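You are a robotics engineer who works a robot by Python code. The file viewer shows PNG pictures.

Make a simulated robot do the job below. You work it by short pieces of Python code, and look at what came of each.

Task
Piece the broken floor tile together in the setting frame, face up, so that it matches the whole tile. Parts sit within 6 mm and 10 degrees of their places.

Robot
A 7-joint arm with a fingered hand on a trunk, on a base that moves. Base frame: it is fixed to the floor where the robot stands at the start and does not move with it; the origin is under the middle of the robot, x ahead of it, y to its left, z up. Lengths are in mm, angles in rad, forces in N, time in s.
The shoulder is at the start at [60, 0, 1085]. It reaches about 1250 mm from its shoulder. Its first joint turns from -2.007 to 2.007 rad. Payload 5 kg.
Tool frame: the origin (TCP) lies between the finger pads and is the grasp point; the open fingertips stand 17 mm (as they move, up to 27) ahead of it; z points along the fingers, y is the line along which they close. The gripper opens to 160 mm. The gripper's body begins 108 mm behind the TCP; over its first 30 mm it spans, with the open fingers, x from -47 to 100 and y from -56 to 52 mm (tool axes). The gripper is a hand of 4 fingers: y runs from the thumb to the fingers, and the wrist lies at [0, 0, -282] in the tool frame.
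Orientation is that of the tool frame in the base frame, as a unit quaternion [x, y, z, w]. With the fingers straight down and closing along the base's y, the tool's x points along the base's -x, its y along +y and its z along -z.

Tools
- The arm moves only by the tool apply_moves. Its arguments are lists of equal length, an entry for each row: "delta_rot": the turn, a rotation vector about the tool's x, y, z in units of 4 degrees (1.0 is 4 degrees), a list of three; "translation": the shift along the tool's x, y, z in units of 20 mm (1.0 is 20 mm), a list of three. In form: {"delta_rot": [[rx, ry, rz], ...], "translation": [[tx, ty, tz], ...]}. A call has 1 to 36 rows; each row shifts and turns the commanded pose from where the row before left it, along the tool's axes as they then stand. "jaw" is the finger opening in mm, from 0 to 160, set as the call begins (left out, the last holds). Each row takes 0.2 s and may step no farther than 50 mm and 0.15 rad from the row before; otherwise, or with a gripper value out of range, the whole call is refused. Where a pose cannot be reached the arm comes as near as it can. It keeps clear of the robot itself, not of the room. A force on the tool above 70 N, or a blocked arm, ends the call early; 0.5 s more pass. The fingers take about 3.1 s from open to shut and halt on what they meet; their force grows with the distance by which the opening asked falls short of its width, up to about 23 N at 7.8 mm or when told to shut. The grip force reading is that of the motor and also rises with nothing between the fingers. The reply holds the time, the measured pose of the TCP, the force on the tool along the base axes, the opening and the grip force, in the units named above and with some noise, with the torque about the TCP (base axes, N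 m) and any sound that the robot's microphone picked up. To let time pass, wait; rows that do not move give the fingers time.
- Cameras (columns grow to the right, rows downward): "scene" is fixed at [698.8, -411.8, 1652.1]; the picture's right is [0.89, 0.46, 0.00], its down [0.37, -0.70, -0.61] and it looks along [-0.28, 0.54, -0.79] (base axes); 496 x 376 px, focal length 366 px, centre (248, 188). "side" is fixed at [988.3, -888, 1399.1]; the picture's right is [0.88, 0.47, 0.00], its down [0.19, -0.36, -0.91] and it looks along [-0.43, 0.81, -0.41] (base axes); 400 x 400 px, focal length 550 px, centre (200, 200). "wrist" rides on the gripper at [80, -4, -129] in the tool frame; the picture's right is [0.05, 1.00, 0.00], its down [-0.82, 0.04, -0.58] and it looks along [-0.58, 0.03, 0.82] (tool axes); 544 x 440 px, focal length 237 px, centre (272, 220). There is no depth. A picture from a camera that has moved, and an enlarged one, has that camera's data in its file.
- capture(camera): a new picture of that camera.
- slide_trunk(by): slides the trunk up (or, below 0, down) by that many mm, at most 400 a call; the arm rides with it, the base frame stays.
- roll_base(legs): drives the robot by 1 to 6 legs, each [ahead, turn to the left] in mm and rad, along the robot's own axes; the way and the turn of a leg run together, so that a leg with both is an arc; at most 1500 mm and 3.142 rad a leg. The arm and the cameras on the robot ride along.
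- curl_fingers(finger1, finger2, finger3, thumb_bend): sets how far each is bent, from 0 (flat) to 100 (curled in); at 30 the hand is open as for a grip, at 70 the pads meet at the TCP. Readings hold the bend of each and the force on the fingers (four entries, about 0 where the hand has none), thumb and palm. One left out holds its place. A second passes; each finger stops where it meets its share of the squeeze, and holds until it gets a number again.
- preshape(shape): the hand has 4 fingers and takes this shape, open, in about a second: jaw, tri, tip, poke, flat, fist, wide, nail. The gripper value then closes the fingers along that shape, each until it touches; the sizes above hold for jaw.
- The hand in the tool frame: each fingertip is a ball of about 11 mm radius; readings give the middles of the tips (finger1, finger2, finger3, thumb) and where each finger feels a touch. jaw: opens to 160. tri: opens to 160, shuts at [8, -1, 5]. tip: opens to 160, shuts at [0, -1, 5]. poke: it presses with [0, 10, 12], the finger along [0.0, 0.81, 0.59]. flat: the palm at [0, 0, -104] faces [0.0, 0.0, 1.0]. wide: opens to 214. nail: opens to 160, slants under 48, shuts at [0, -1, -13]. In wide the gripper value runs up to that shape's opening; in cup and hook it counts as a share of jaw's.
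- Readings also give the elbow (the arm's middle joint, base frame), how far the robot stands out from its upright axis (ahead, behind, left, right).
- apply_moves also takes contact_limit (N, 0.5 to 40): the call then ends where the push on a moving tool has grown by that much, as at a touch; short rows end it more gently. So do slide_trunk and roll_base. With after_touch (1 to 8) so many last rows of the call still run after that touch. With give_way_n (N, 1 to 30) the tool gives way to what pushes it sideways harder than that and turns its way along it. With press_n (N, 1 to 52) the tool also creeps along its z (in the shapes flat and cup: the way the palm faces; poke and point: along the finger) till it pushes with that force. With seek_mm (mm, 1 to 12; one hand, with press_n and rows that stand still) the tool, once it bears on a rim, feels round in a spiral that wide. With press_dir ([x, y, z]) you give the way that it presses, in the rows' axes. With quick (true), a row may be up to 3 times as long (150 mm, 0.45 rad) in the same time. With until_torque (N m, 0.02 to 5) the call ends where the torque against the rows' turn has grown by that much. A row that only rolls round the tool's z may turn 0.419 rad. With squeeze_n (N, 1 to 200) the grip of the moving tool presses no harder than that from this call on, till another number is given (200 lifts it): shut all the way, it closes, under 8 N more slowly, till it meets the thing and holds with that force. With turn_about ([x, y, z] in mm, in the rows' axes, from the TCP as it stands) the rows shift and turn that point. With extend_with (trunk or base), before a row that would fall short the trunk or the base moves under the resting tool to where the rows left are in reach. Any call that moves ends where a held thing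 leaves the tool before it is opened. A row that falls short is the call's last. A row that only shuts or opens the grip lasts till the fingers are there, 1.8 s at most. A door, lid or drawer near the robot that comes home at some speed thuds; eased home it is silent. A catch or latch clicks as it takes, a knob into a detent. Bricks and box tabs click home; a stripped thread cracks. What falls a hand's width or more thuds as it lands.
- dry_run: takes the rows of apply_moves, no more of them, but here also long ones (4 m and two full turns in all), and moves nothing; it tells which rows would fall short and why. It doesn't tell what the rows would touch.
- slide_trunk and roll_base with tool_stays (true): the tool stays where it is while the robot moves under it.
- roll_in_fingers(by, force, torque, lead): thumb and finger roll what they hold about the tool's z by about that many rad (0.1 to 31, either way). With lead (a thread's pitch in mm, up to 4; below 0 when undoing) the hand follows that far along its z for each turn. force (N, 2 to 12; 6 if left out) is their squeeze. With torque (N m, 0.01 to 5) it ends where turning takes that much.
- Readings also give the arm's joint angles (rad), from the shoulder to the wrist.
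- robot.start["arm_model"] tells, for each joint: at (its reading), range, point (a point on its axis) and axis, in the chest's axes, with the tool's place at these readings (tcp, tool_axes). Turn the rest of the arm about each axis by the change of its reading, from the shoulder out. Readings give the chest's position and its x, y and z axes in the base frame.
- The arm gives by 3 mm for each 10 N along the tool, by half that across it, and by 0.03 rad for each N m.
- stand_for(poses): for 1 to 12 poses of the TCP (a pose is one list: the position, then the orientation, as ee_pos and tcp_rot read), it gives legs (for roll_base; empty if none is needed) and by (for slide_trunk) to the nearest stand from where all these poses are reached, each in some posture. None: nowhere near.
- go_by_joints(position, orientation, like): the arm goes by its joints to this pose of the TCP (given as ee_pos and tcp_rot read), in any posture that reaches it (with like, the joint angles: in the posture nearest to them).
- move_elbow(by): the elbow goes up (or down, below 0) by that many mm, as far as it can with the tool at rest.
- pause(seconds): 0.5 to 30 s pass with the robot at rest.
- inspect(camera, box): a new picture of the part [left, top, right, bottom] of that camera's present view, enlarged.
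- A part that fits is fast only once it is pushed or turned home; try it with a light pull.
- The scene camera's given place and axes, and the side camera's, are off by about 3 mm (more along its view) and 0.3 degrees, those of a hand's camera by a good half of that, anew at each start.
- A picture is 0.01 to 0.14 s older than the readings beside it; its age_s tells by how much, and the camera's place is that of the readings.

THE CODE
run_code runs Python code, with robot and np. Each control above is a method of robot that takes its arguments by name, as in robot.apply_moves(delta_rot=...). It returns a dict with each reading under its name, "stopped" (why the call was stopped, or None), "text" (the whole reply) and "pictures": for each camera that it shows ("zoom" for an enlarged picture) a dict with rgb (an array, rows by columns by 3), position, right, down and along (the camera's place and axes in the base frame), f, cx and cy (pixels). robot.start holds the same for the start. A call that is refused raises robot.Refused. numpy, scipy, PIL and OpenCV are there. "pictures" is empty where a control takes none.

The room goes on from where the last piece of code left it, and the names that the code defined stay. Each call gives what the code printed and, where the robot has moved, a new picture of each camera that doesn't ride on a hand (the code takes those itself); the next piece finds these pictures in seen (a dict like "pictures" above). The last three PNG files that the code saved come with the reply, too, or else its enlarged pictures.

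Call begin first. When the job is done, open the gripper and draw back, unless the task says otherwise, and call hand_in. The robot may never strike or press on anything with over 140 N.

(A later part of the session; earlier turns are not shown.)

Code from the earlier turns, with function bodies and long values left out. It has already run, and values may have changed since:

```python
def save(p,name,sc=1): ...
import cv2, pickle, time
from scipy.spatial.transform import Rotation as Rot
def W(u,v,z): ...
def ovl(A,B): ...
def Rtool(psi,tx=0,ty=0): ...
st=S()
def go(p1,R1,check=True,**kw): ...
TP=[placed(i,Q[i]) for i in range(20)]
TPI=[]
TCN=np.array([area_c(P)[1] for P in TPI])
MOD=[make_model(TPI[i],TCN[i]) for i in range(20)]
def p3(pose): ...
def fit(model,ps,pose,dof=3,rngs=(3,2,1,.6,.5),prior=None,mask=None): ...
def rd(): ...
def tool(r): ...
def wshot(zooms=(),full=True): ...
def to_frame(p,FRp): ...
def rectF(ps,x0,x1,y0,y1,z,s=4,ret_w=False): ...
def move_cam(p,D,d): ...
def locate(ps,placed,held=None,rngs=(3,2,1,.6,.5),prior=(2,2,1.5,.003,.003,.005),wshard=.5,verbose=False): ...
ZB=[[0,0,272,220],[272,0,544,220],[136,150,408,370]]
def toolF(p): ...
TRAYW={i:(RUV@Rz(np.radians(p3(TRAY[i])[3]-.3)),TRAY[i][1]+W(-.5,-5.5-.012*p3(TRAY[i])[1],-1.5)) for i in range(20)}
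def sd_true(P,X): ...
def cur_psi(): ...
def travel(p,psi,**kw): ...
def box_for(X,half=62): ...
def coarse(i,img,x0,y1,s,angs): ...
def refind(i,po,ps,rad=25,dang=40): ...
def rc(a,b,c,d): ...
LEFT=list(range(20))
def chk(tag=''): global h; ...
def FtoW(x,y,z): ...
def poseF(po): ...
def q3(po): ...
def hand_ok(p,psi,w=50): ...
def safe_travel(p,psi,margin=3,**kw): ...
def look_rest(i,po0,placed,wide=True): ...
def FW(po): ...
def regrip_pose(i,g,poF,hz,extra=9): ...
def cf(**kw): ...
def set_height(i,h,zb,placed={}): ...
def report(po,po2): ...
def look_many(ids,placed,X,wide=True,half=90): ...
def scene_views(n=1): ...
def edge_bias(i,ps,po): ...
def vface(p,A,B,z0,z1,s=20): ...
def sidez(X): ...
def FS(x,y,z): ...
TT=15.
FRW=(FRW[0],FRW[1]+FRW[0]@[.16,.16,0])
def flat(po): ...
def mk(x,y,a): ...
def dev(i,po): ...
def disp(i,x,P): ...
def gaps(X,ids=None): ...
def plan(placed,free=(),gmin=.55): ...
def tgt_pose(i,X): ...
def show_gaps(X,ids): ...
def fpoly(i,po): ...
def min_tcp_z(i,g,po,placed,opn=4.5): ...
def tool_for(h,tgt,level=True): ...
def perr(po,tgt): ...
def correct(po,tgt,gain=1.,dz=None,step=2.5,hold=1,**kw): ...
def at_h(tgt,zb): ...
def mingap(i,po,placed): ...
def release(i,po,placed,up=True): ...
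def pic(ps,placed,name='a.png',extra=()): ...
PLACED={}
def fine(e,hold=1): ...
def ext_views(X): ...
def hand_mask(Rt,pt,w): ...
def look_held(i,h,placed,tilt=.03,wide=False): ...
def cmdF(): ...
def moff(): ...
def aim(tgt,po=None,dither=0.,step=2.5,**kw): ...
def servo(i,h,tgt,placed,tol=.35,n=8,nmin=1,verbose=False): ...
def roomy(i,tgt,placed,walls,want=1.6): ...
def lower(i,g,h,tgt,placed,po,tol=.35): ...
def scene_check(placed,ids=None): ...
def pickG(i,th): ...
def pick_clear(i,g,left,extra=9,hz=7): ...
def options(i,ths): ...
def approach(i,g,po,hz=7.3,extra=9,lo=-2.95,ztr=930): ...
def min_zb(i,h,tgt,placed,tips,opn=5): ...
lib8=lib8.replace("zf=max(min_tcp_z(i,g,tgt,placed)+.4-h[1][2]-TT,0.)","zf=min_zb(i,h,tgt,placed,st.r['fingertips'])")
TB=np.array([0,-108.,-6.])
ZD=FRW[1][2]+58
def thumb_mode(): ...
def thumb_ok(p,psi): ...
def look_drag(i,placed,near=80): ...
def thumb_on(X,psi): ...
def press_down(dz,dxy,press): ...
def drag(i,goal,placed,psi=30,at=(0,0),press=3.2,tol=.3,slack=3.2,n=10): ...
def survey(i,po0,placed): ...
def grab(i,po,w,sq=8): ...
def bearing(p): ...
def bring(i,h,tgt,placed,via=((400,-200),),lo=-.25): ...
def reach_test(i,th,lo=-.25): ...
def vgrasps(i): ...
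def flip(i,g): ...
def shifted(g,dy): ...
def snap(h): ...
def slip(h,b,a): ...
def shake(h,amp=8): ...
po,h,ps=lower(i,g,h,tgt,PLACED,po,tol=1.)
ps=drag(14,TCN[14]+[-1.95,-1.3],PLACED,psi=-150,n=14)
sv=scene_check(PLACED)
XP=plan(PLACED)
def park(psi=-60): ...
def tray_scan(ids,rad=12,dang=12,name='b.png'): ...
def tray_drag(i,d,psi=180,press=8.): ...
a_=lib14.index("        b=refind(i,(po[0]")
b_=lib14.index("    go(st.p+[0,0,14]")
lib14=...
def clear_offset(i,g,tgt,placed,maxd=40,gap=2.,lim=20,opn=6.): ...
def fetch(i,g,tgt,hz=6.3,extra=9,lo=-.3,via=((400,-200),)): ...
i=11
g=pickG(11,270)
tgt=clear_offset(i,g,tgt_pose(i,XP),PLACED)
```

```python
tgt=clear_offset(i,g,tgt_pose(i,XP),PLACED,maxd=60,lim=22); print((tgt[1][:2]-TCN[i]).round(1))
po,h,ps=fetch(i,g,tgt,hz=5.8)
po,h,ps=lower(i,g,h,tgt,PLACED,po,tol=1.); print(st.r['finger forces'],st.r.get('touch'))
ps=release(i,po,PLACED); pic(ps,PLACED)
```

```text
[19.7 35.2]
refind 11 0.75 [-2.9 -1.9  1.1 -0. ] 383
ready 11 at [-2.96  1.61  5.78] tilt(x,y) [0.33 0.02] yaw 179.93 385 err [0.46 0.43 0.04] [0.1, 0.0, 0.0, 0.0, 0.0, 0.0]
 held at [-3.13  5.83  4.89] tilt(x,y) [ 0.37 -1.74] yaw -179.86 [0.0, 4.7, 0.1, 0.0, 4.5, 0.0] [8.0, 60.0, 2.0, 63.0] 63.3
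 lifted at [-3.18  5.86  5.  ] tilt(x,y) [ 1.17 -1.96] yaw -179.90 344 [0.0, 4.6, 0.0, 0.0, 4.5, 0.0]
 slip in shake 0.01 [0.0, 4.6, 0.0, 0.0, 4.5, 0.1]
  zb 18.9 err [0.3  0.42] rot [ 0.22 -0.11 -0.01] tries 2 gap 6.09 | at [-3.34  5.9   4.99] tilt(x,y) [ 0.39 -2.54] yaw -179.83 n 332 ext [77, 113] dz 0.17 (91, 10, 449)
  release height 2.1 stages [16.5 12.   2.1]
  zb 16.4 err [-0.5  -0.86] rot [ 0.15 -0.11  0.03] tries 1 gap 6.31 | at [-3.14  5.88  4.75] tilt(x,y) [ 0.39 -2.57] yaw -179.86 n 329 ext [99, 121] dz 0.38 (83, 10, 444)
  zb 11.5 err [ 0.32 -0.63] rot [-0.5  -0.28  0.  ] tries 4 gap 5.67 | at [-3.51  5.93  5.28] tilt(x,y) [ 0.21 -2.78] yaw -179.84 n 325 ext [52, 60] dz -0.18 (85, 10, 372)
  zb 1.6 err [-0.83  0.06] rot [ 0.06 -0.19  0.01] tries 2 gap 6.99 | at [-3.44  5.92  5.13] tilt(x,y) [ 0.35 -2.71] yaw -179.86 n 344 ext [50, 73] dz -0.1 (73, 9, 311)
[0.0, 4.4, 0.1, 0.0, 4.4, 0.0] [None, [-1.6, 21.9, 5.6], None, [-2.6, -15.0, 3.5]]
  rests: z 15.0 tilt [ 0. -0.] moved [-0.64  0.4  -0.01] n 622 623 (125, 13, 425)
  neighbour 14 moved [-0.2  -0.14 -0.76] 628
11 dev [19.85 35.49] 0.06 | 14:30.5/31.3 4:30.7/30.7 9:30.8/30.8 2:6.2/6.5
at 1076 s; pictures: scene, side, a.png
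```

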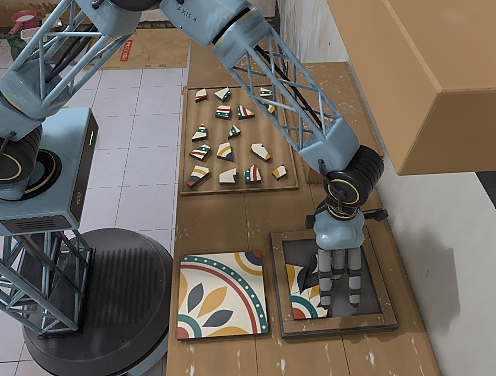

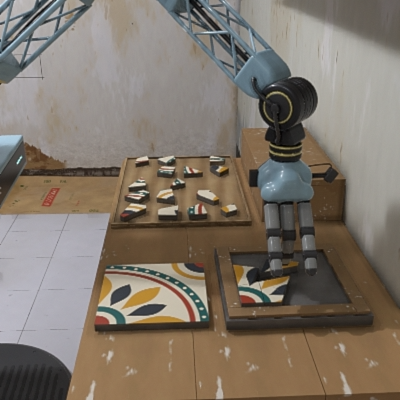

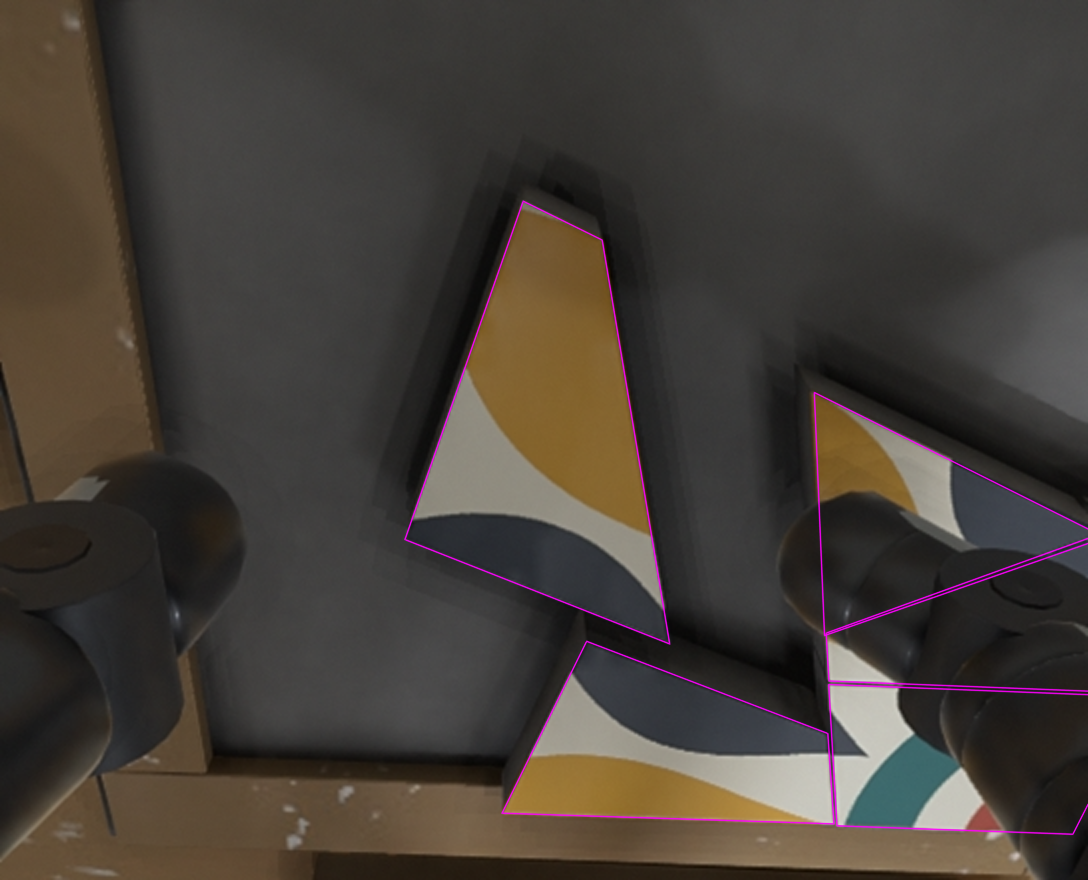

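```python
lib15=r'''
def drag(i,goal,placed,psi=30,at=(0,0),press=4.,tol=.35,slack=3.5,n=24,way=()):
    """thumb pad on top of shard i; bring its centre to goal (x,y), by way of the points in way"""
    thumb_mode(); c=placed[i][1][:2]+at; thumb_on(FtoW(*c,TT),psi); R=st.R
    ps,inf=look_drag(i,placed); Rt,pt=toolF(ps[0]); tb=pt+Rt@TB
    r=press_down(TT+13-2.5-tb[2],FRW[0]@np.r_[c-tb[:2],0],press); ps,inf=look_drag(i,placed)
    p0=st.p.copy(); s0=placed[i][1][:2].copy(); pts=[np.array(w,float) for w in way]+[np.array(goal,float)]; stuck=0; lag=np.zeros(2)
    for k in range(n):
        e=pts[0]-placed[i][1][:2]
        while len(pts)>1 and np.linalg.norm(e)<2: pts.pop(0); e=pts[0]-placed[i][1][:2]
        L=np.linalg.norm(e); far=L>8 or (len(pts)>1); d=e*min(1,(5 if far else 2.5)/L)
        r=go(st.p+FRW[0]@np.r_[d,np.clip((r['finger forces'][4]-press)*.4,-.5,.6)],R,check=False,step=1.7,hold=2)
        old=placed[i][1][:2].copy(); placed[i]=(placed[i][0],placed[i][1]+np.r_[d*(.85 if far else .5),0])
        ps,inf=look_drag(i,placed); e=pts[-1]-placed[i][1][:2]; lag=(FRW[0].T@(st.p-p0))[:2]-(placed[i][1][:2]-s0)
        stuck=stuck+np.linalg.norm(d) if np.linalg.norm(placed[i][1][:2]-old)<.25 else 0
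        if np.linalg.norm(e)<tol or stuck>slack or np.linalg.norm(lag)>9: break
    print(f'  drag {i}: steps {k+1} left {e.round(2)} lag {lag.round(1)} F {r["finger forces"][4]} n {inf["n"]}')
    back=-d/max(np.linalg.norm(d),.01)*.6
    go(st.p+FRW[0]@np.r_[back,1.5],R,check=False); go(st.p+[0,0,8],R,check=False,step=3); go(np.r_[st.p[:2],ZD],R,check=False,step=12,acc=5,hold=1)
    return survey(i,placed[i],placed)
'''
exec(lib15)
def after(ids):
    global XP,sv
    park(); sv=scene_check(PLACED); XP=plan(PLACED); show_gaps(XP,ids)
ps=drag(11,TCN[11]+[-1.7,-1.7],PLACED,psi=-110,way=[TCN[11]+[3,4]]); pic(ps,PLACED)
after([11,14,15])
```

```text
numpy/_core/_methods.py:222: RuntimeWarning: Degrees of freedom <= 0 for slice
  ret = _var(a, axis=axis, dtype=dtype, out=out, ddof=ddof,
numpy/_core/_methods.py:180: RuntimeWarning: invalid value encountered in divide
  arrmean = um.true_divide(arrmean, div, out=arrmean,
numpy/_core/_methods.py:214: RuntimeWarning: invalid value encountered in scalar divide
  ret = ret.dtype.type(ret / rcount)
<string>:64: RuntimeWarning: Mean of empty slice.
numpy/_core/_methods.py:144: RuntimeWarning: invalid value encountered in scalar divide
  ret = ret.dtype.type(ret / rcount)
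  drag 11: steps 20 left [-0.06  0.24] lag [ 4.  -2.8] F 4.1 n 254
  rests: z 17.9 tilt [-0.8 -0.6] moved [-1.57  0.71  0.19] n 284 246 (49, 0, 0)
  neighbour 9 moved [-0.17 -0.05 -0.56] 248
  neighbour 14 moved [0.95 1.71 0.91] 226
11 dev [-3.21 -1.23] -0.0 | 14:0.1/-0.1 4:1.4/1.4 9:1.4/1.5 2:-1.0/-0.8
  scene: 9 moved [0.17 0.04 0.56] z 14.97 tilt [ 0.1 -0.1] 493
  scene: 14 moved [-0.23 -0.72  0.06] z 14.33 tilt [-0.3  0.3] 535
  scene: 11 moved [4.59 0.11 0.36] z 14.91 tilt [-0.2 -0.4] 830
11 dev [ 1.38 -1.12] 0.35 | 14:-0.5/-0.3 4:0.0/0.1 9:0.2/0.3 6:1.5/1.4 15:1.7/1.6 0:2.0/1.8 17:0.9/1.3 2:3.4/3.3
14 dev [-2.65 -0.51] 0.19 | 11:-0.5/-0.3 7:1.9/2.0 17:4.1/4.9 9:0.5/0.3
15 dev [-0.14 -0.27] -0.17 | -1:1.1/1.0 11:1.7/1.6 2:2.5/2.1 0:2.1/2.0 18:1.7/1.6 10:1.4/1.4 8:1.1/1.2
at 1116 s; pictures: scene, side, a.png
```

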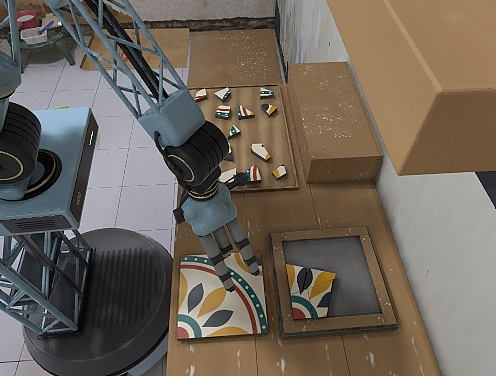

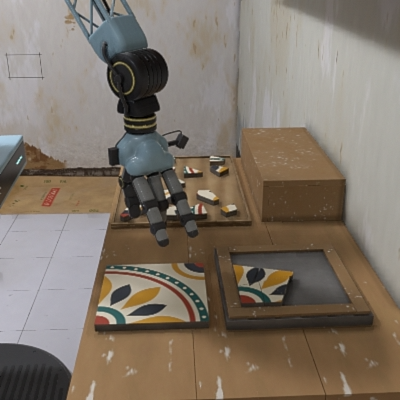

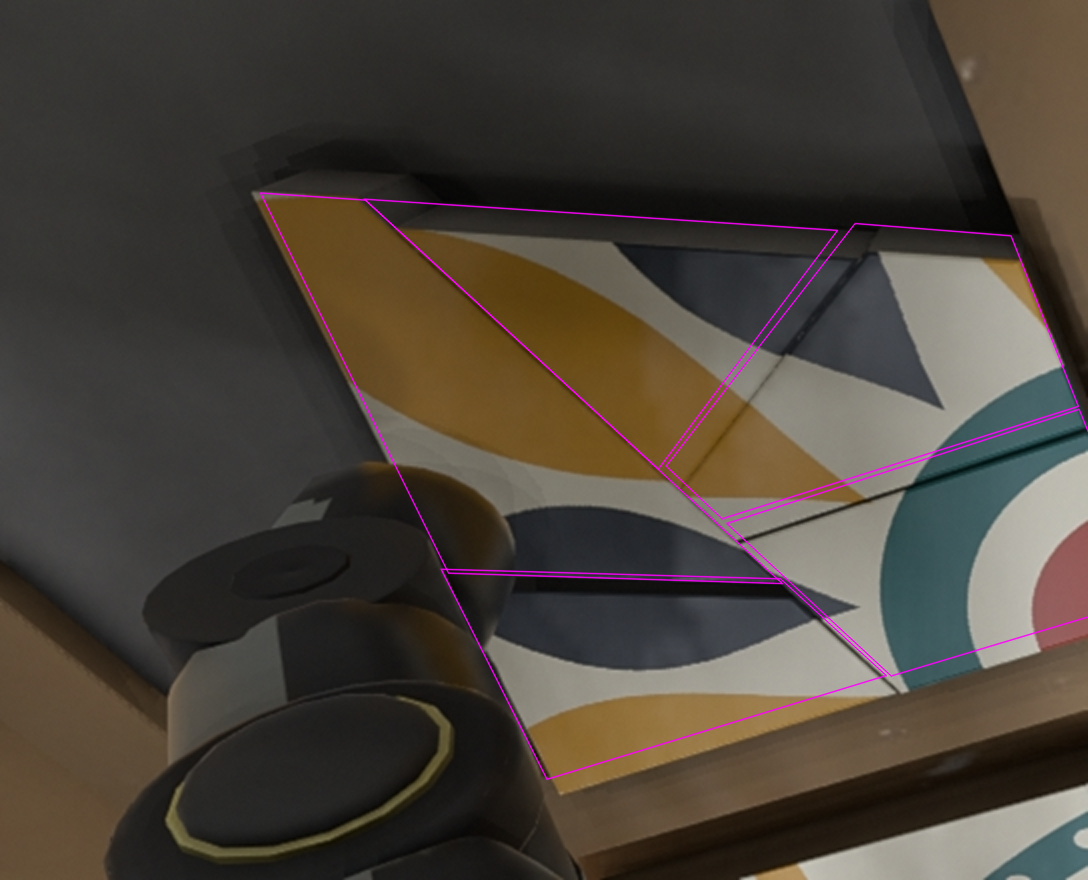

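```python
def top_pic(sv,placed,name='a.png',s=4.6):
    im=rectF(sv,-8,208,-8,208,TT,s)
    for k,p in placed.items():
        P=fpoly(k,p); cv2.polylines(im,[np.int32(np.round((np.c_[P[:,0]+8,208-P[:,1]]*s-.5)*16))],True,(255,0,255),1,cv2.LINE_AA,4)
    save(im,name)
def refit_all(placed,n=2):
    sv=scene_views(n)
    for k in placed:
        cand=[]
        for d in [(0,0),(1.2,0),(-1.2,0),(0,1.2),(0,-1.2)]:
            p,f_=fit(MOD[k],sv,(placed[k][0],placed[k][1]+[*d,0]),dof=3,rngs=(1.5,1,.6,.4)); cand.append((f_['n']*(1-f_['rms']),p,f_))
        _,p,f_=max(cand,key=lambda c:c[0]); d=(q3(p)-q3(placed[k]))[[0,1,3]]; placed[k]=p
        if np.abs(d).max()>.25: print('  refit',k,d.round(2),f_['n'],round(f_['rms'],2))
    return sv
sv=refit_all(PLACED); top_pic(sv,PLACED); show_gaps({k:dev(k,p) for k,p in PLACED.items()},list(PLACED))
for k in PLACED: print(k,edge_bias(k,sv,PLACED[k]))
r=rd(); print(np.array(r['ee_pos'])-st.p,np.degrees(Rot.from_matrix(st.R.T@tool(r)[0]).as_rotvec()))
```

```text
refit 14 [-0.56 -1.05 -0.33] 678 0.08
9 dev [-1.42 -1.02] 0.01 | -1:0.2/0.2 11:0.2/0.3 4:0.9/0.9 14:-0.7/-0.6
4 dev [-1.13 -0.85] 0.0 | -1:0.3/0.4 -1:0.1/0.1 11:0.0/0.1 2:0.7/0.8 9:0.9/0.9
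2 dev [-0.84 -1.14] 0.25 | -1:0.2/0.5 4:0.7/0.8 11:3.4/3.3
14 dev [-3.21 -1.56] -0.14 | 11:0.3/0.7 9:-0.7/-0.6
11 dev [ 1.38 -1.12] 0.35 | 14:0.3/0.7 4:0.0/0.1 9:0.2/0.3 2:3.4/3.3
9 [-0.01, -0.19, 0.35, -0.27, -0.06, 0.03]
4 [0.01, -0.12, -0.02, 0.01, -0.07]
2 [0.0, -0.08, -0.1, -0.0, 0.03]
14 [-0.02, -0.0, -0.02, -0.02]
11 [-0.02, -0.01, 0.0, 0.2, -0.2]
[ 2.95160928  1.64259033 -0.5       ] [0.23660912 0.27445258 0.00657215]
at 1117 s; pictures: scene, side, a.png
```

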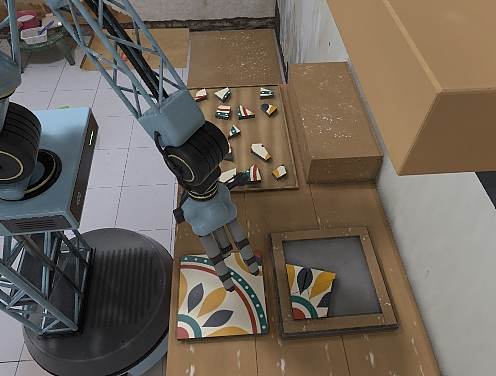

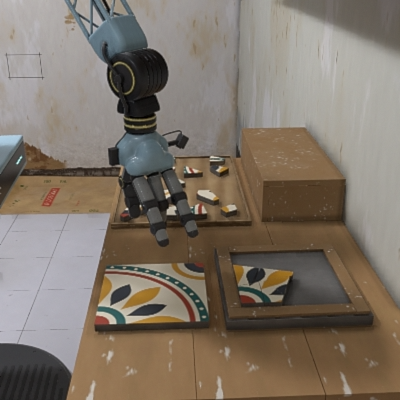

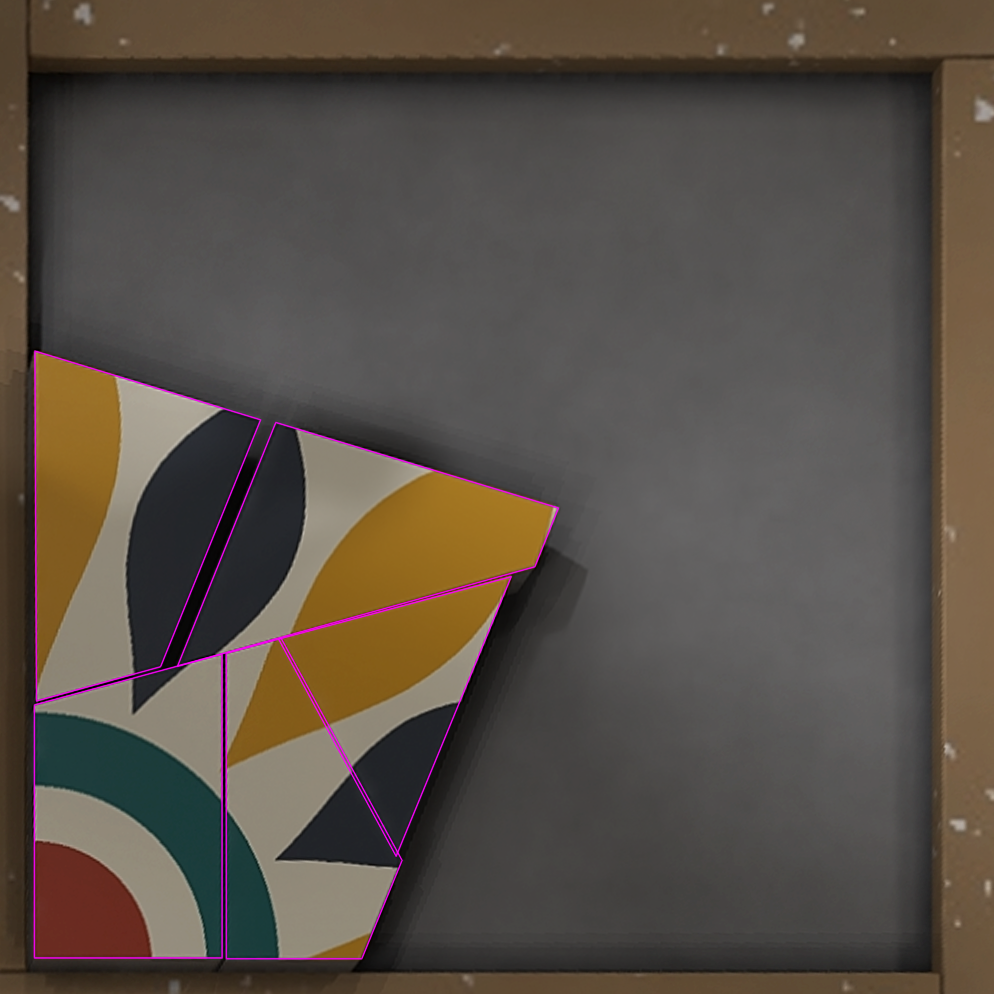

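```python
im=rectF(sv,40,110,10,90,TT,12); im=np.clip(im.astype(float)*1.6,0,255).astype(np.uint8); im2=im.copy()
for k,col in ((9,(255,0,255)),(14,(0,255,0)),(11,(0,255,255))):
    P=fpoly(k,PLACED[k]); cv2.polylines(im2,[np.int32(np.round((np.c_[P[:,0]-40,90-P[:,1]]*12-.5)*16))],True,col,1,cv2.LINE_AA,4)
save(np.hstack([im,im2]),'a.png')
print(TPI[9].round(2),TPI[14].round(2),TP[9].round(2),TP[14].round(2))
```

```text
[[72.07  0.6 ]
 [80.82 21.99]
 [54.57 70.24]
 [42.59 66.98]
 [42.62  0.6 ]] [[ 55.76  70.56]
 [ 81.41  23.42]
 [106.29  84.28]] [[71.95  0.13]
 [80.75 21.84]
 [54.79 70.61]
 [42.81 67.27]
 [42.5   0.84]] [[ 55.51  70.63]
 [ 81.24  23.61]
 [106.18  84.31]]
at 1117 s; pictures: a.png
```

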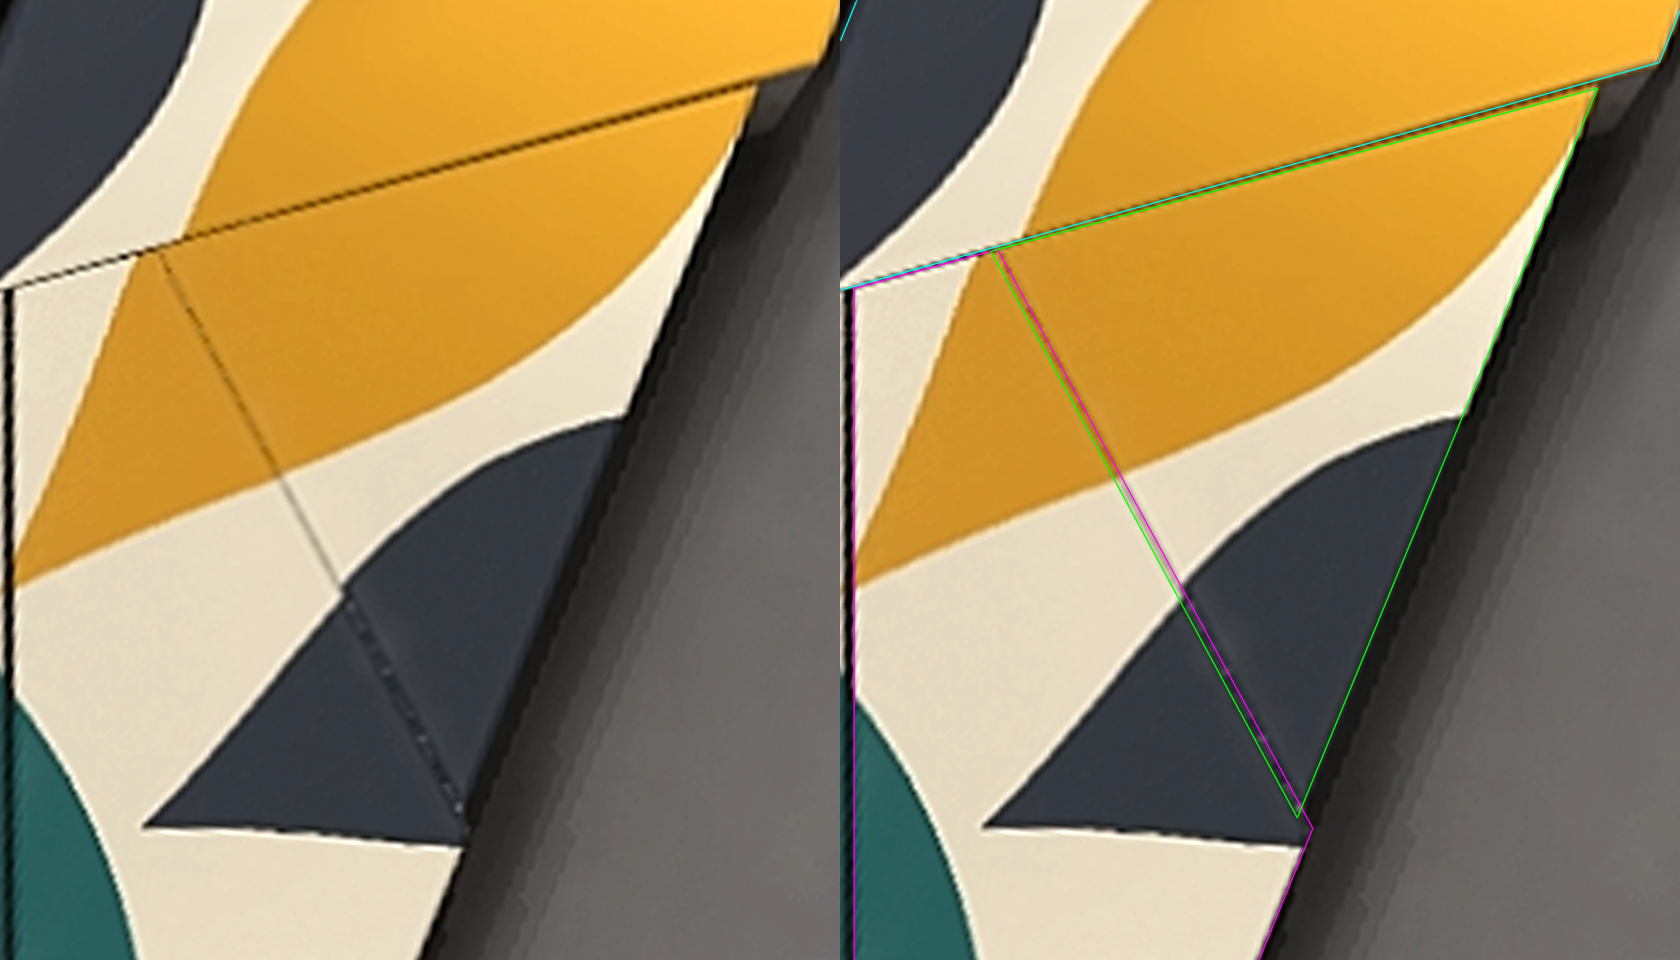

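```python
lib16=r'''
def resync(n=6):
    dp=[];dr=[]
    for k in range(n):
        r=go(st.p+np.array([[4,0,2],[0,4,-2],[-4,0,2],[0,-4,-2],[3,3,0],[-3,-3,0]][k]),st.R,check=False,hold=2); Rt,pt=tool(r)
        dp.append(pt-st.p+[0,0,1.2]); dr.append(Rot.from_matrix(st.R.T@Rt).as_rotvec())
    dp=np.mean(dp,0); dr=np.mean(dr,0); st.p=st.p+dp; st.R=st.R@Rot.from_rotvec(dr).as_matrix()
    if np.abs(dp).max()>1.5: print('  resync',dp.round(1),np.degrees(dr).round(2))
def good_locate(ps,placed,held):
    best=None; r=st.r; Rt,pt=tool(r); d0=FRW[0].T@(pt-st.p+[0,0,1.2])
    for d in (d0*.7,0*d0,d0+[2,0,0],d0-[2,0,0],d0+[0,2,0],d0-[0,2,0]):
        q,li=locate([move_cam(p,np.eye(3),d) for p in ps],placed,held,rngs=(3,2,1,.5)); s=li['n'][1]*15+li['n'][2]
        li['d']=li['D']@d+li['d']
        if best is None or s>best[0]: best=(s,q,li)
        if s>200 and li['out']<.35: break
    best[2]['ok']=best[0]>120
    return best[1],best[2]
def look_drag(i,placed,near=80):
    v=wshot([box_for(FtoW(*placed[i][1]),85)]+ZB,full=False); ps=[to_frame(p,FRW) for p in v]
    ps,li=good_locate(ps,{k:p for k,p in placed.items() if k!=i},(i,placed[i])); ev=ext_views(placed[i][1])
    if not li['ok']: print('  weak lock',li['n'])
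    p,inf=fit(MOD[i],(ps[:1] if li['ok'] else [])+ev,flat(placed[i]),dof=3,rngs=(3,2,1,.6,.4),prior=[3,3,1e-4,1e-6,1e-6,.05]); placed[i]=p
    return ps+ev,inf
def survey(i,po0,placed):
    v=wshot([box_for(FtoW(*po0[1]),100)]+ZB,full=False); ps=[to_frame(p,FRW) for p in v]
    ps,li=good_locate(ps,{k:p for k,p in placed.items() if k!=i},(i,po0)); ev=ext_views(po0[1])
    p6,inf=fit(MOD[i],ps[:1],po0,dof=6,rngs=(4,3,2,1,.6,.4),prior=[8,8,3,.1,.1,.15]); p6,inf=fit(MOD[i],ps[:1]+ev,p6,dof=6,rngs=(2,1,.6,.4),prior=[3,3,2,.1,.1,.15])
    p3_,inf3=fit(MOD[i],ps[:1]+ev,flat(p6),dof=3,rngs=(1.5,1,.6,.4)); st.p6=p6
    print(f'  rests: z {p6[1][2]:.1f} tilt {q3(p6)[4:].round(1)} moved {(q3(p3_)-q3(po0))[[0,1,3]].round(2)} n {inf["n"]} {inf3["n"]} {li["n"]}')
    placed[i]=p3_; show_gaps({k:dev(k,p) for k,p in placed.items()},[i])
    return ps
def after(ids):
    global XP,sv
    park(); resync(); sv=refit_all(PLACED,1); scene_check(PLACED); XP=plan(PLACED); show_gaps(XP,ids); top_pic(sv,PLACED,'top.png')
'''
exec(lib16)
lib8=lib8.replace("ps,li=locate(ps,placed,(i,po),rngs=(3,2,1,.5));","ps,li=good_locate(ps,placed,(i,po));").replace("def grab(","def grab_old(").replace("def bring(","def bring_old("); exec(lib8)
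resync()
ps=drag(11,TCN[11]+[-1.5,-1.7],PLACED,psi=-150)
after([11,14,15])
```

```text
resync [3.3 1.8 0.8] [ 0.27  0.29 -0.05]
  drag 11: steps 24 left [-0.83  0.49] lag [0.  1.9] F 3.3 n 536
  rests: z 15.3 tilt [-0.4 -1. ] moved [0.26 0.95 0.21] n 636 773 (38, 13, 863)
11 dev [-0.41 -1.24] 0.22 | 14:0.7/1.0 4:0.5/0.5 9:0.6/0.7 2:1.7/1.7
  refit 2 [-0.27  0.05 -0.31] 666 0.07
11 dev [-0.52 -1.41] 0.14 | 14:0.6/0.9 4:0.4/0.4 9:0.5/0.5 6:2.3/2.3 15:2.6/2.6 0:2.1/2.1 17:1.6/1.7 2:2.0/1.8
14 dev [-3.18 -1.62] -0.21 | 11:0.6/0.9 7:2.3/2.0 17:3.7/3.8 9:-0.7/-0.5
15 dev [-0.08 -0.14] -0.05 | -1:1.1/1.1 11:2.6/2.6 2:2.4/2.4 0:2.1/2.1 18:1.6/1.6 10:1.4/1.5 8:1.2/1.2
at 1173 s; pictures: scene, side, top.png
```

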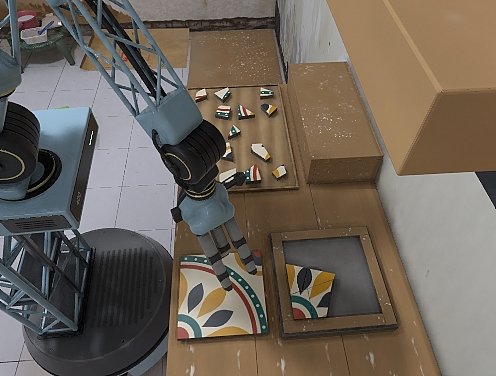

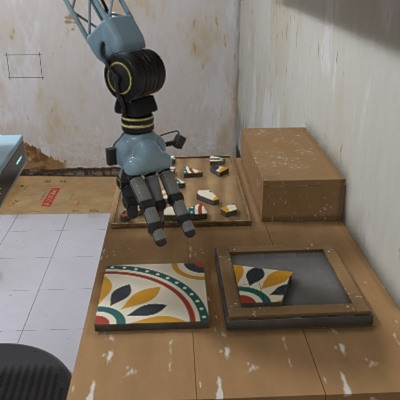

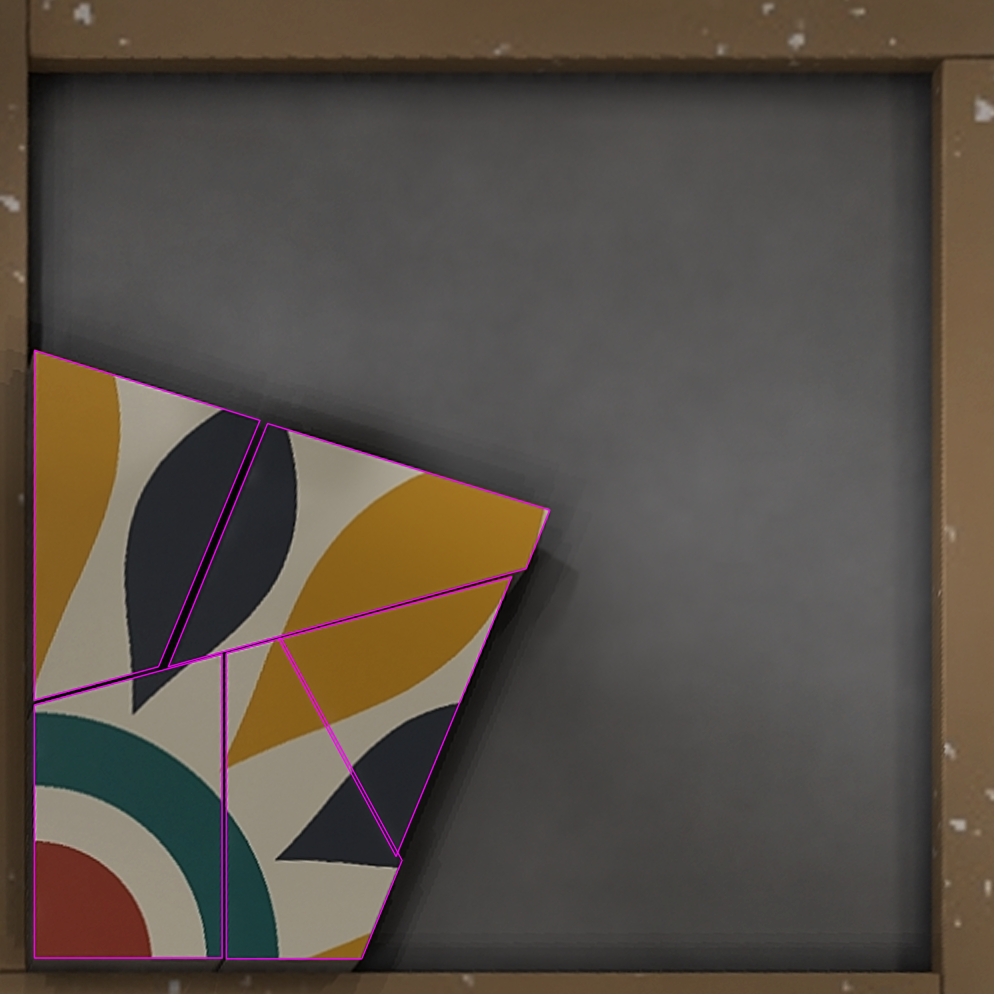

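```python
ORDER=[9,4,2,14,11,15,18,10,8,16,13,1,6,5,12,7,19,17,3,0]; DROP={17:2.2,3:2.0,0:2.5}
lib15=lib15.replace("if np.linalg.norm(e)<tol or stuck>slack or np.linalg.norm(lag)>9: break","near+=np.linalg.norm(e)<1.5\n        if np.linalg.norm(e)<tol+.08*near or stuck>slack or np.linalg.norm(lag)>9: break").replace("stuck=0; lag","near=0; stuck=0; lag"); exec(lib15)
XP=plan(PLACED); show_gaps(XP,ORDER[5:])
i=15; g=pickG(15,84); tgt=clear_offset(i,g,tgt_pose(i,XP),PLACED,maxd=60,lim=22); print((tgt[1][:2]-TCN[i]).round(1))
po,h,ps=fetch(i,g,tgt,hz=6.)
po,h,ps=lower(i,g,h,tgt,PLACED,po,tol=1.); print(st.r['finger forces'],st.r.get('touch'))
ps=release(i,po,PLACED); pic(ps,PLACED)
```

```text
15 dev [-0.56  0.48] -0.03 | -1:0.6/0.6 11:3.0/3.0 2:2.9/2.9 0:2.2/2.2 18:0.9/0.9 10:1.0/1.0 8:0.9/0.9
18 dev [-0.29  0.23] -0.03 | -1:1.0/1.0 -1:0.9/0.9 15:0.9/0.9 10:0.9/0.9
10 dev [-0.68  0.27] -0.01 | -1:0.9/0.9 18:0.9/0.9 15:1.0/1.0 8:0.9/0.9
8 dev [-0.97  0.45] -0.0 | -1:0.8/0.7 3:1.8/1.7 0:2.5/2.5 16:2.2/2.2 15:0.9/0.9 10:0.9/0.9
16 dev [0.4  0.51] 0.02 | -1:0.8/0.8 -1:0.7/0.7 8:2.2/2.2 13:0.8/0.8 3:1.7/1.7
13 dev [0.49 0.99] 0.03 | -1:0.7/0.7 16:0.8/0.8 6:0.8/0.8 3:1.9/1.9 1:0.9/0.9
1 dev [0.38 1.25] -0.02 | -1:0.8/0.8 12:2.3/2.6 6:0.8/0.8 13:0.9/0.9
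6 dev [ 1.59 -0.36] 0.07 | 11:2.7/2.7 12:0.9/1.2 17:1.6/2.0 1:0.8/0.8 13:0.8/0.8 0:2.2/2.2 3:3.0/3.0
5 dev [0.39 0.07] -0.32 | -1:1.4/1.1 -1:0.9/0.7 17:2.0/2.0 19:3.5/3.8 12:1.2/1.0
12 dev [ 0.58 -0.04] -0.52 | -1:0.8/0.5 6:0.9/1.2 1:2.3/2.6 17:1.9/1.7 5:1.2/1.0
7 dev [-1.74 -0.52] 0.2 | -1:0.6/0.8 14:2.3/2.0 9:0.8/0.7 17:2.1/1.8 19:0.8/0.9
19 dev [-2.05 -0.56] 0.13 | -1:0.6/0.7 17:2.0/1.5 5:3.5/3.8 7:0.8/0.9
17 dev [ 0.08 -0.59] -0.67 | 6:1.6/2.0 14:3.6/3.8 11:1.6/1.8 19:2.0/1.5 7:2.1/1.8 12:1.9/1.7 5:2.0/2.0
3 dev [-0.17  0.6 ] 0.05 | 8:1.8/1.7 16:1.7/1.7 13:1.9/1.9 6:3.0/3.0 0:2.2/2.1
0 dev [-0.06 -0.47] 0.11 | 11:2.2/2.2 8:2.5/2.5 15:2.2/2.2 6:2.2/2.2 3:2.2/2.1
[25.5 22.3]
refind 15 0.78 [ 0.6 -3.9  3.9  0.1] 290
ready 15 at [-3.72  0.13  6.39] tilt(x,y) [ 0.04 -0.11] yaw 6.03 294 err [-0.61  0.39 -0.39] [0.1, 0.1, 0.0, 0.0, 0.0, 0.0]
 held at [-3.9   3.6   5.88] tilt(x,y) [-0.45 -2.06] yaw 5.86 [0.1, 5.2, 0.0, 0.1, 5.5, 0.0] [0.0, 61.0, 9.0, 64.0] 64.1
 lifted at [-3.97  3.81  6.04] tilt(x,y) [ 0.21 -2.47] yaw 5.80 262 [0.1, 5.3, 0.1, 0.0, 5.2, 0.0]
 slip in shake 0.02 [0.1, 5.3, 0.1, 0.0, 5.2, 0.0]
  zb 18.8 err [-0.2  -0.05] rot [-0.22  0.27  0.15] tries 3 gap 9.00 | at [-3.72  3.85  5.55] tilt(x,y) [ 0.87 -2.62] yaw 5.85 n 266 ext [118, 190] dz 0.49 (112, 16, 539)
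  release height 1.5 stages [16.5 12.   7.5  3.   1.5]
  zb 16.5 err [ 0.18 -0.06] rot [-0.14  0.41 -0.22] tries 1 gap 9.00 | at [-3.86  3.93  5.72] tilt(x,y) [ 0.7 -2.7] yaw 5.70 n 266 ext [120, 154] dz 0.31 (115, 16, 526)
  zb 11.8 err [0.65 0.2 ] rot [-0.08  0.32  0.28] tries 2 gap 9.00 | at [-3.86  3.93  5.69] tilt(x,y) [ 0.75 -2.74] yaw 5.73 n 266 ext [121, 155] dz 0.32 (109, 16, 489)
  zb 7.9 err [ 0.39 -0.85] rot [-0.12  0.14 -0.21] tries 2 gap 9.00 | at [-3.79  3.92  5.52] tilt(x,y) [ 0.95 -2.72] yaw 5.71 n 264 ext [120, 191] dz 0.45 (109, 16, 460)
  zb 2.9 err [-0.31 -0.62] rot [-0.16  0.11 -0.19] tries 0 gap 9.00 | at [-3.75  3.92  5.46] tilt(x,y) [ 0.95 -2.7 ] yaw 5.69 n 262 ext [119, 190] dz 0.5 (108, 15, 421)
  zb 1.5 err [-0.47 -0.52] rot [-0.18  0.08 -0.19] tries 0 gap 9.00 | at [-3.74  3.92  5.42] tilt(x,y) [ 0.98 -2.69] yaw 5.69 n 261 ext [119, 192] dz 0.54 (111, 15, 419)
[0.0, 5.2, 0.2, 0.0, 5.1, 0.0] [None, [-1.7, 20.0, 5.8], None, [-1.7, -12.9, 4.2]]
  rests: z 15.0 tilt [-0.  0.] moved [ 0.19 -0.23 -0.03] n 680 681 (155, 25, 674)
15 dev [26.15 22.63] 0.13 | -1:27.3/27.4 11:32.1/32.1 2:31.8/32.0
at 1223 s; pictures: scene, side, a.png
```

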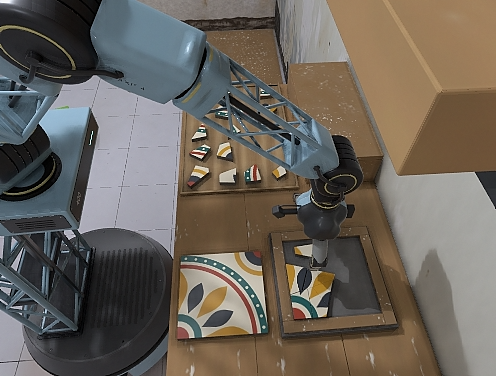

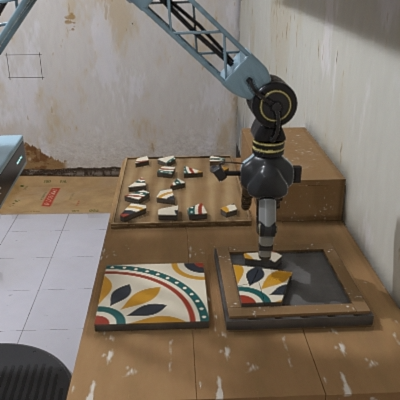

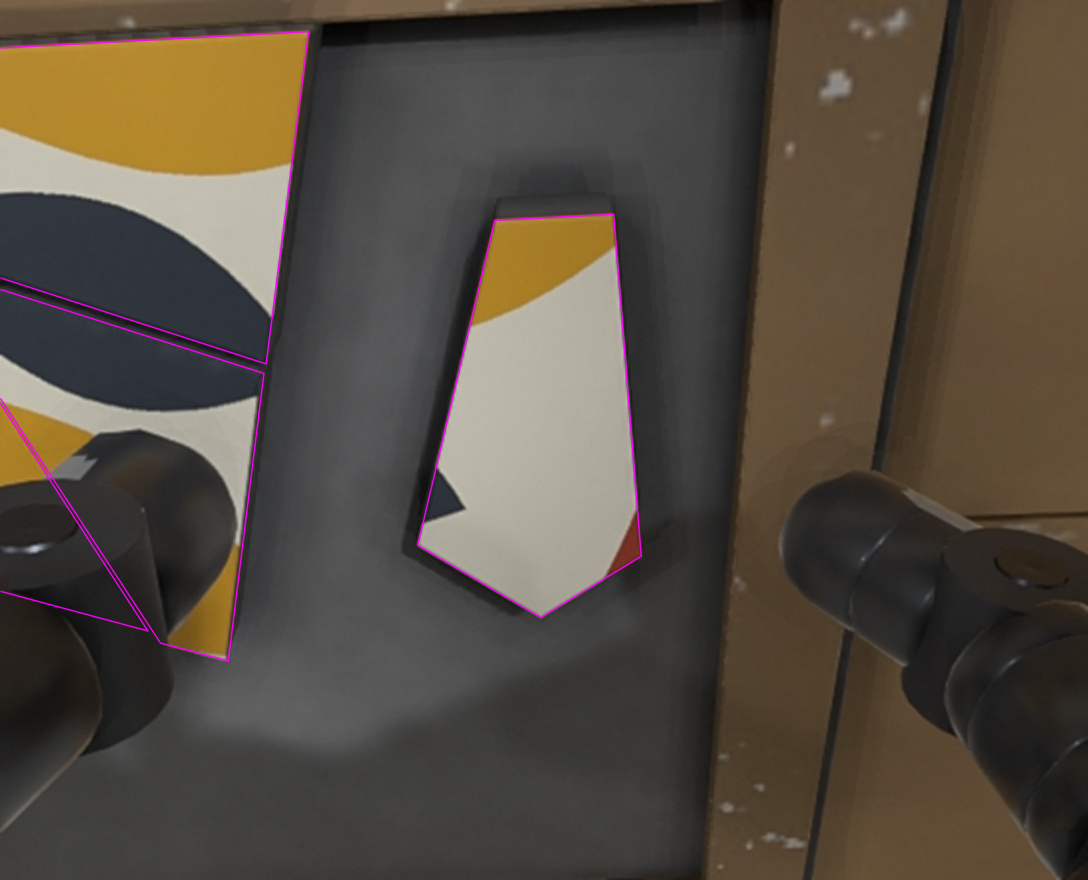

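```python
ps=drag(15,TCN[15]+[-.8,-1.0],PLACED,psi=40,way=[TCN[15]+[3,3]])
after([15,18,10,8]); options(18,[18,198,93,273])
```

```text
drag 15: steps 10 left [-0.06 -0.1 ] lag [-2.3 -2.5] F 3.8 n 716
  rests: z 15.0 tilt [-0.   0.1] moved [0.08 0.05 0.09] n 785 786 (100, 25, 171)
15 dev [-0.66 -0.86] 2.21 | -1:0.0/0.7 11:2.4/2.7 2:0.2/2.2
  resync [-1.7 -0.7 -0.3] [ 0.33 -0.34 -0.17]
  refit 11 [-0.17 -0.64 -0.01] 970 0.1
15 dev [-0.71 -0.88] 2.28 | -1:-0.0/0.7 11:3.0/3.4 2:0.1/2.2 0:1.8/2.6 18:0.9/3.4 10:1.8/1.5 8:1.2/0.8
18 dev [-0.25 -0.14] 0.05 | -1:1.3/1.4 -1:0.9/1.0 15:0.9/3.4 10:0.9/0.9
10 dev [-0.8   0.24] 0.05 | -1:0.9/1.0 18:0.9/0.9 15:1.8/1.5 8:0.9/1.0
8 dev [-1.05  0.34] 0.13 | -1:0.8/0.9 3:1.9/1.8 0:2.6/2.5 16:2.3/2.3 15:1.2/0.8 10:0.9/1.0
18 th18 ang19 com0.5 w48 psi112 [19.4, -2.7, 99.0] wall 99 tcp z 25.3
18 th198 ang18 com0.5 w48 psi-68 [17.2, -0.6, 64.0] wall 99 tcp z 25.0
18 th93 ang3 com0.5 w43 psi-173 [-1.1, 29.7, 60.5] wall 99 tcp z 34.3
18 th273 ang3 com0.5 w43 psi7 [-6.1, 30.1, 12.4] wall 99 tcp z 34.0
at 1262 s; pictures: scene, side, top.png
```

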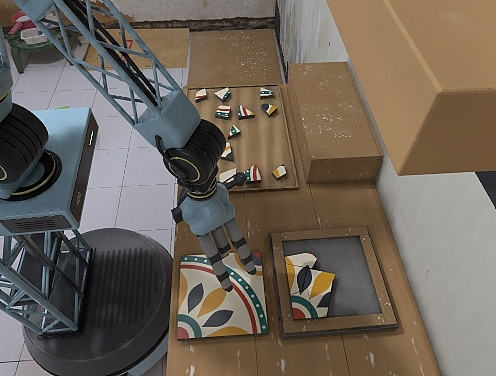

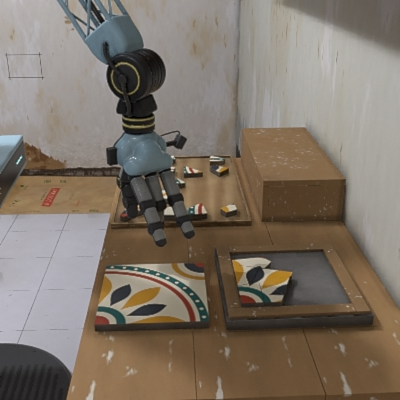

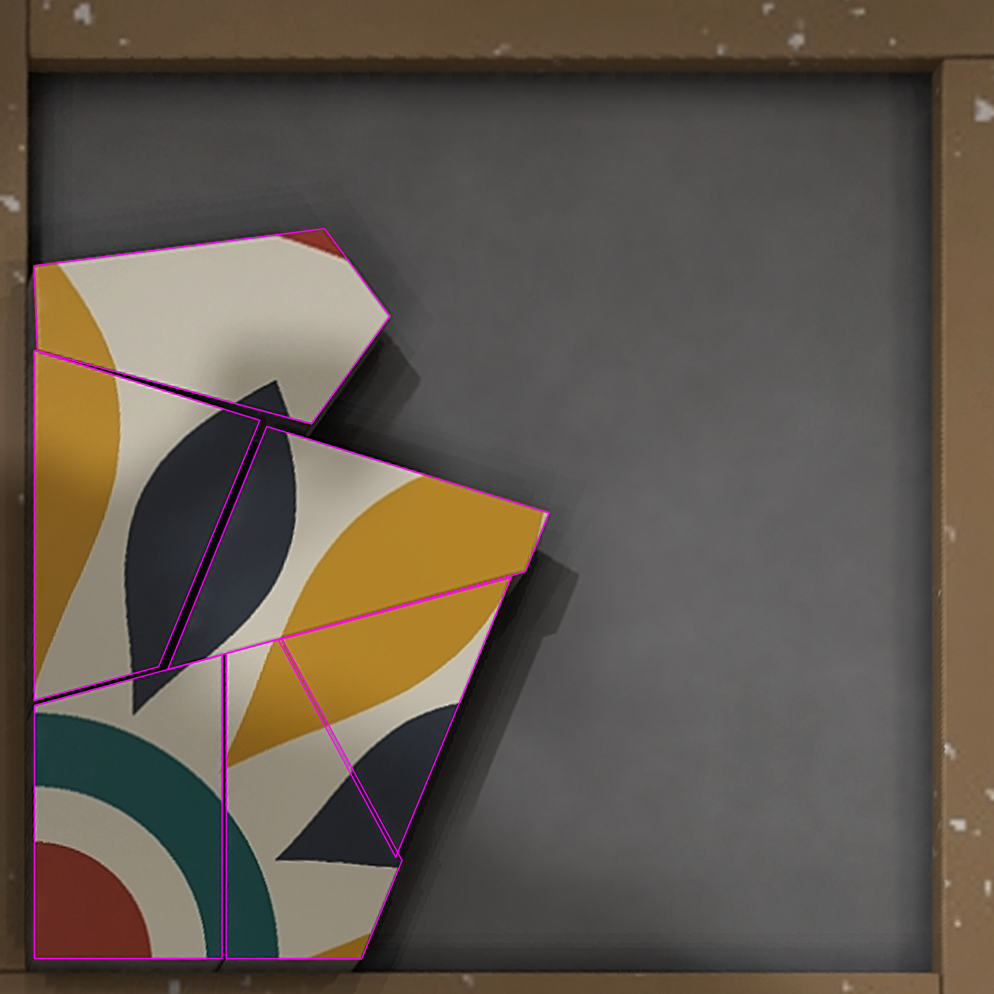

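```python
ps=drag(15,TCN[15]+[-.9,-2.1],PLACED,psi=40,at=(20,0),slack=2.5)
go(np.r_[st.p[:2],930],Rtool(cur_psi()),check=False,step=20,acc=8); travel(W(420,-150,930),np.radians(120))
tray_drag(18,(-8,48),psi=150)
after([15,18]); tray_scan([18,19,15 if 0 else 7]); options(18,[18,198])
```

```text
drag 15: steps 4 left [-0.02 -0.22] lag [-0.5 -2.3] F 2.6 n 583
  rests: z 15.0 tilt [-0.   0.1] moved [-0.01  0.05  0.1 ] n 737 730 (198, 23, 264)
15 dev [-0.89 -1.83] 1.27 | -1:0.0/0.4 11:1.8/1.9 2:-0.2/0.9
refind 18 0.9 [-2.  -1.4  2.5  0.2] 443
 pressed [0.0, 0.0, 0.0, 0.0, 8.5, 0.0] [None, None, None, [0.0, -109.5, 4.9]]
refind 18 0.9 [-0.4 -3.   0.2  4.2] 458
  resync [2.1 2.3 0.6] [-0.42  0.29  0.01]
15 dev [-0.96 -1.87] 1.31 | -1:-0.1/0.4 11:1.7/1.9 2:-0.2/1.0 0:2.0/2.2 18:0.9/2.3 10:1.8/1.5 8:1.3/1.0
18 dev [-0.26 -1.52] 0.03 | -1:2.7/2.7 -1:0.9/0.9 15:0.9/2.3 10:0.9/0.9
18 th18 ang19 com0.5 w48 psi116 [17.0, 34.5, 99.0] wall 99 tcp z 25.3
18 th198 ang18 com0.5 w48 psi-64 [15.3, 37.9, 68.7] wall 99 tcp z 25.0
at 1321 s; pictures: scene, side, top.png, b.png
```

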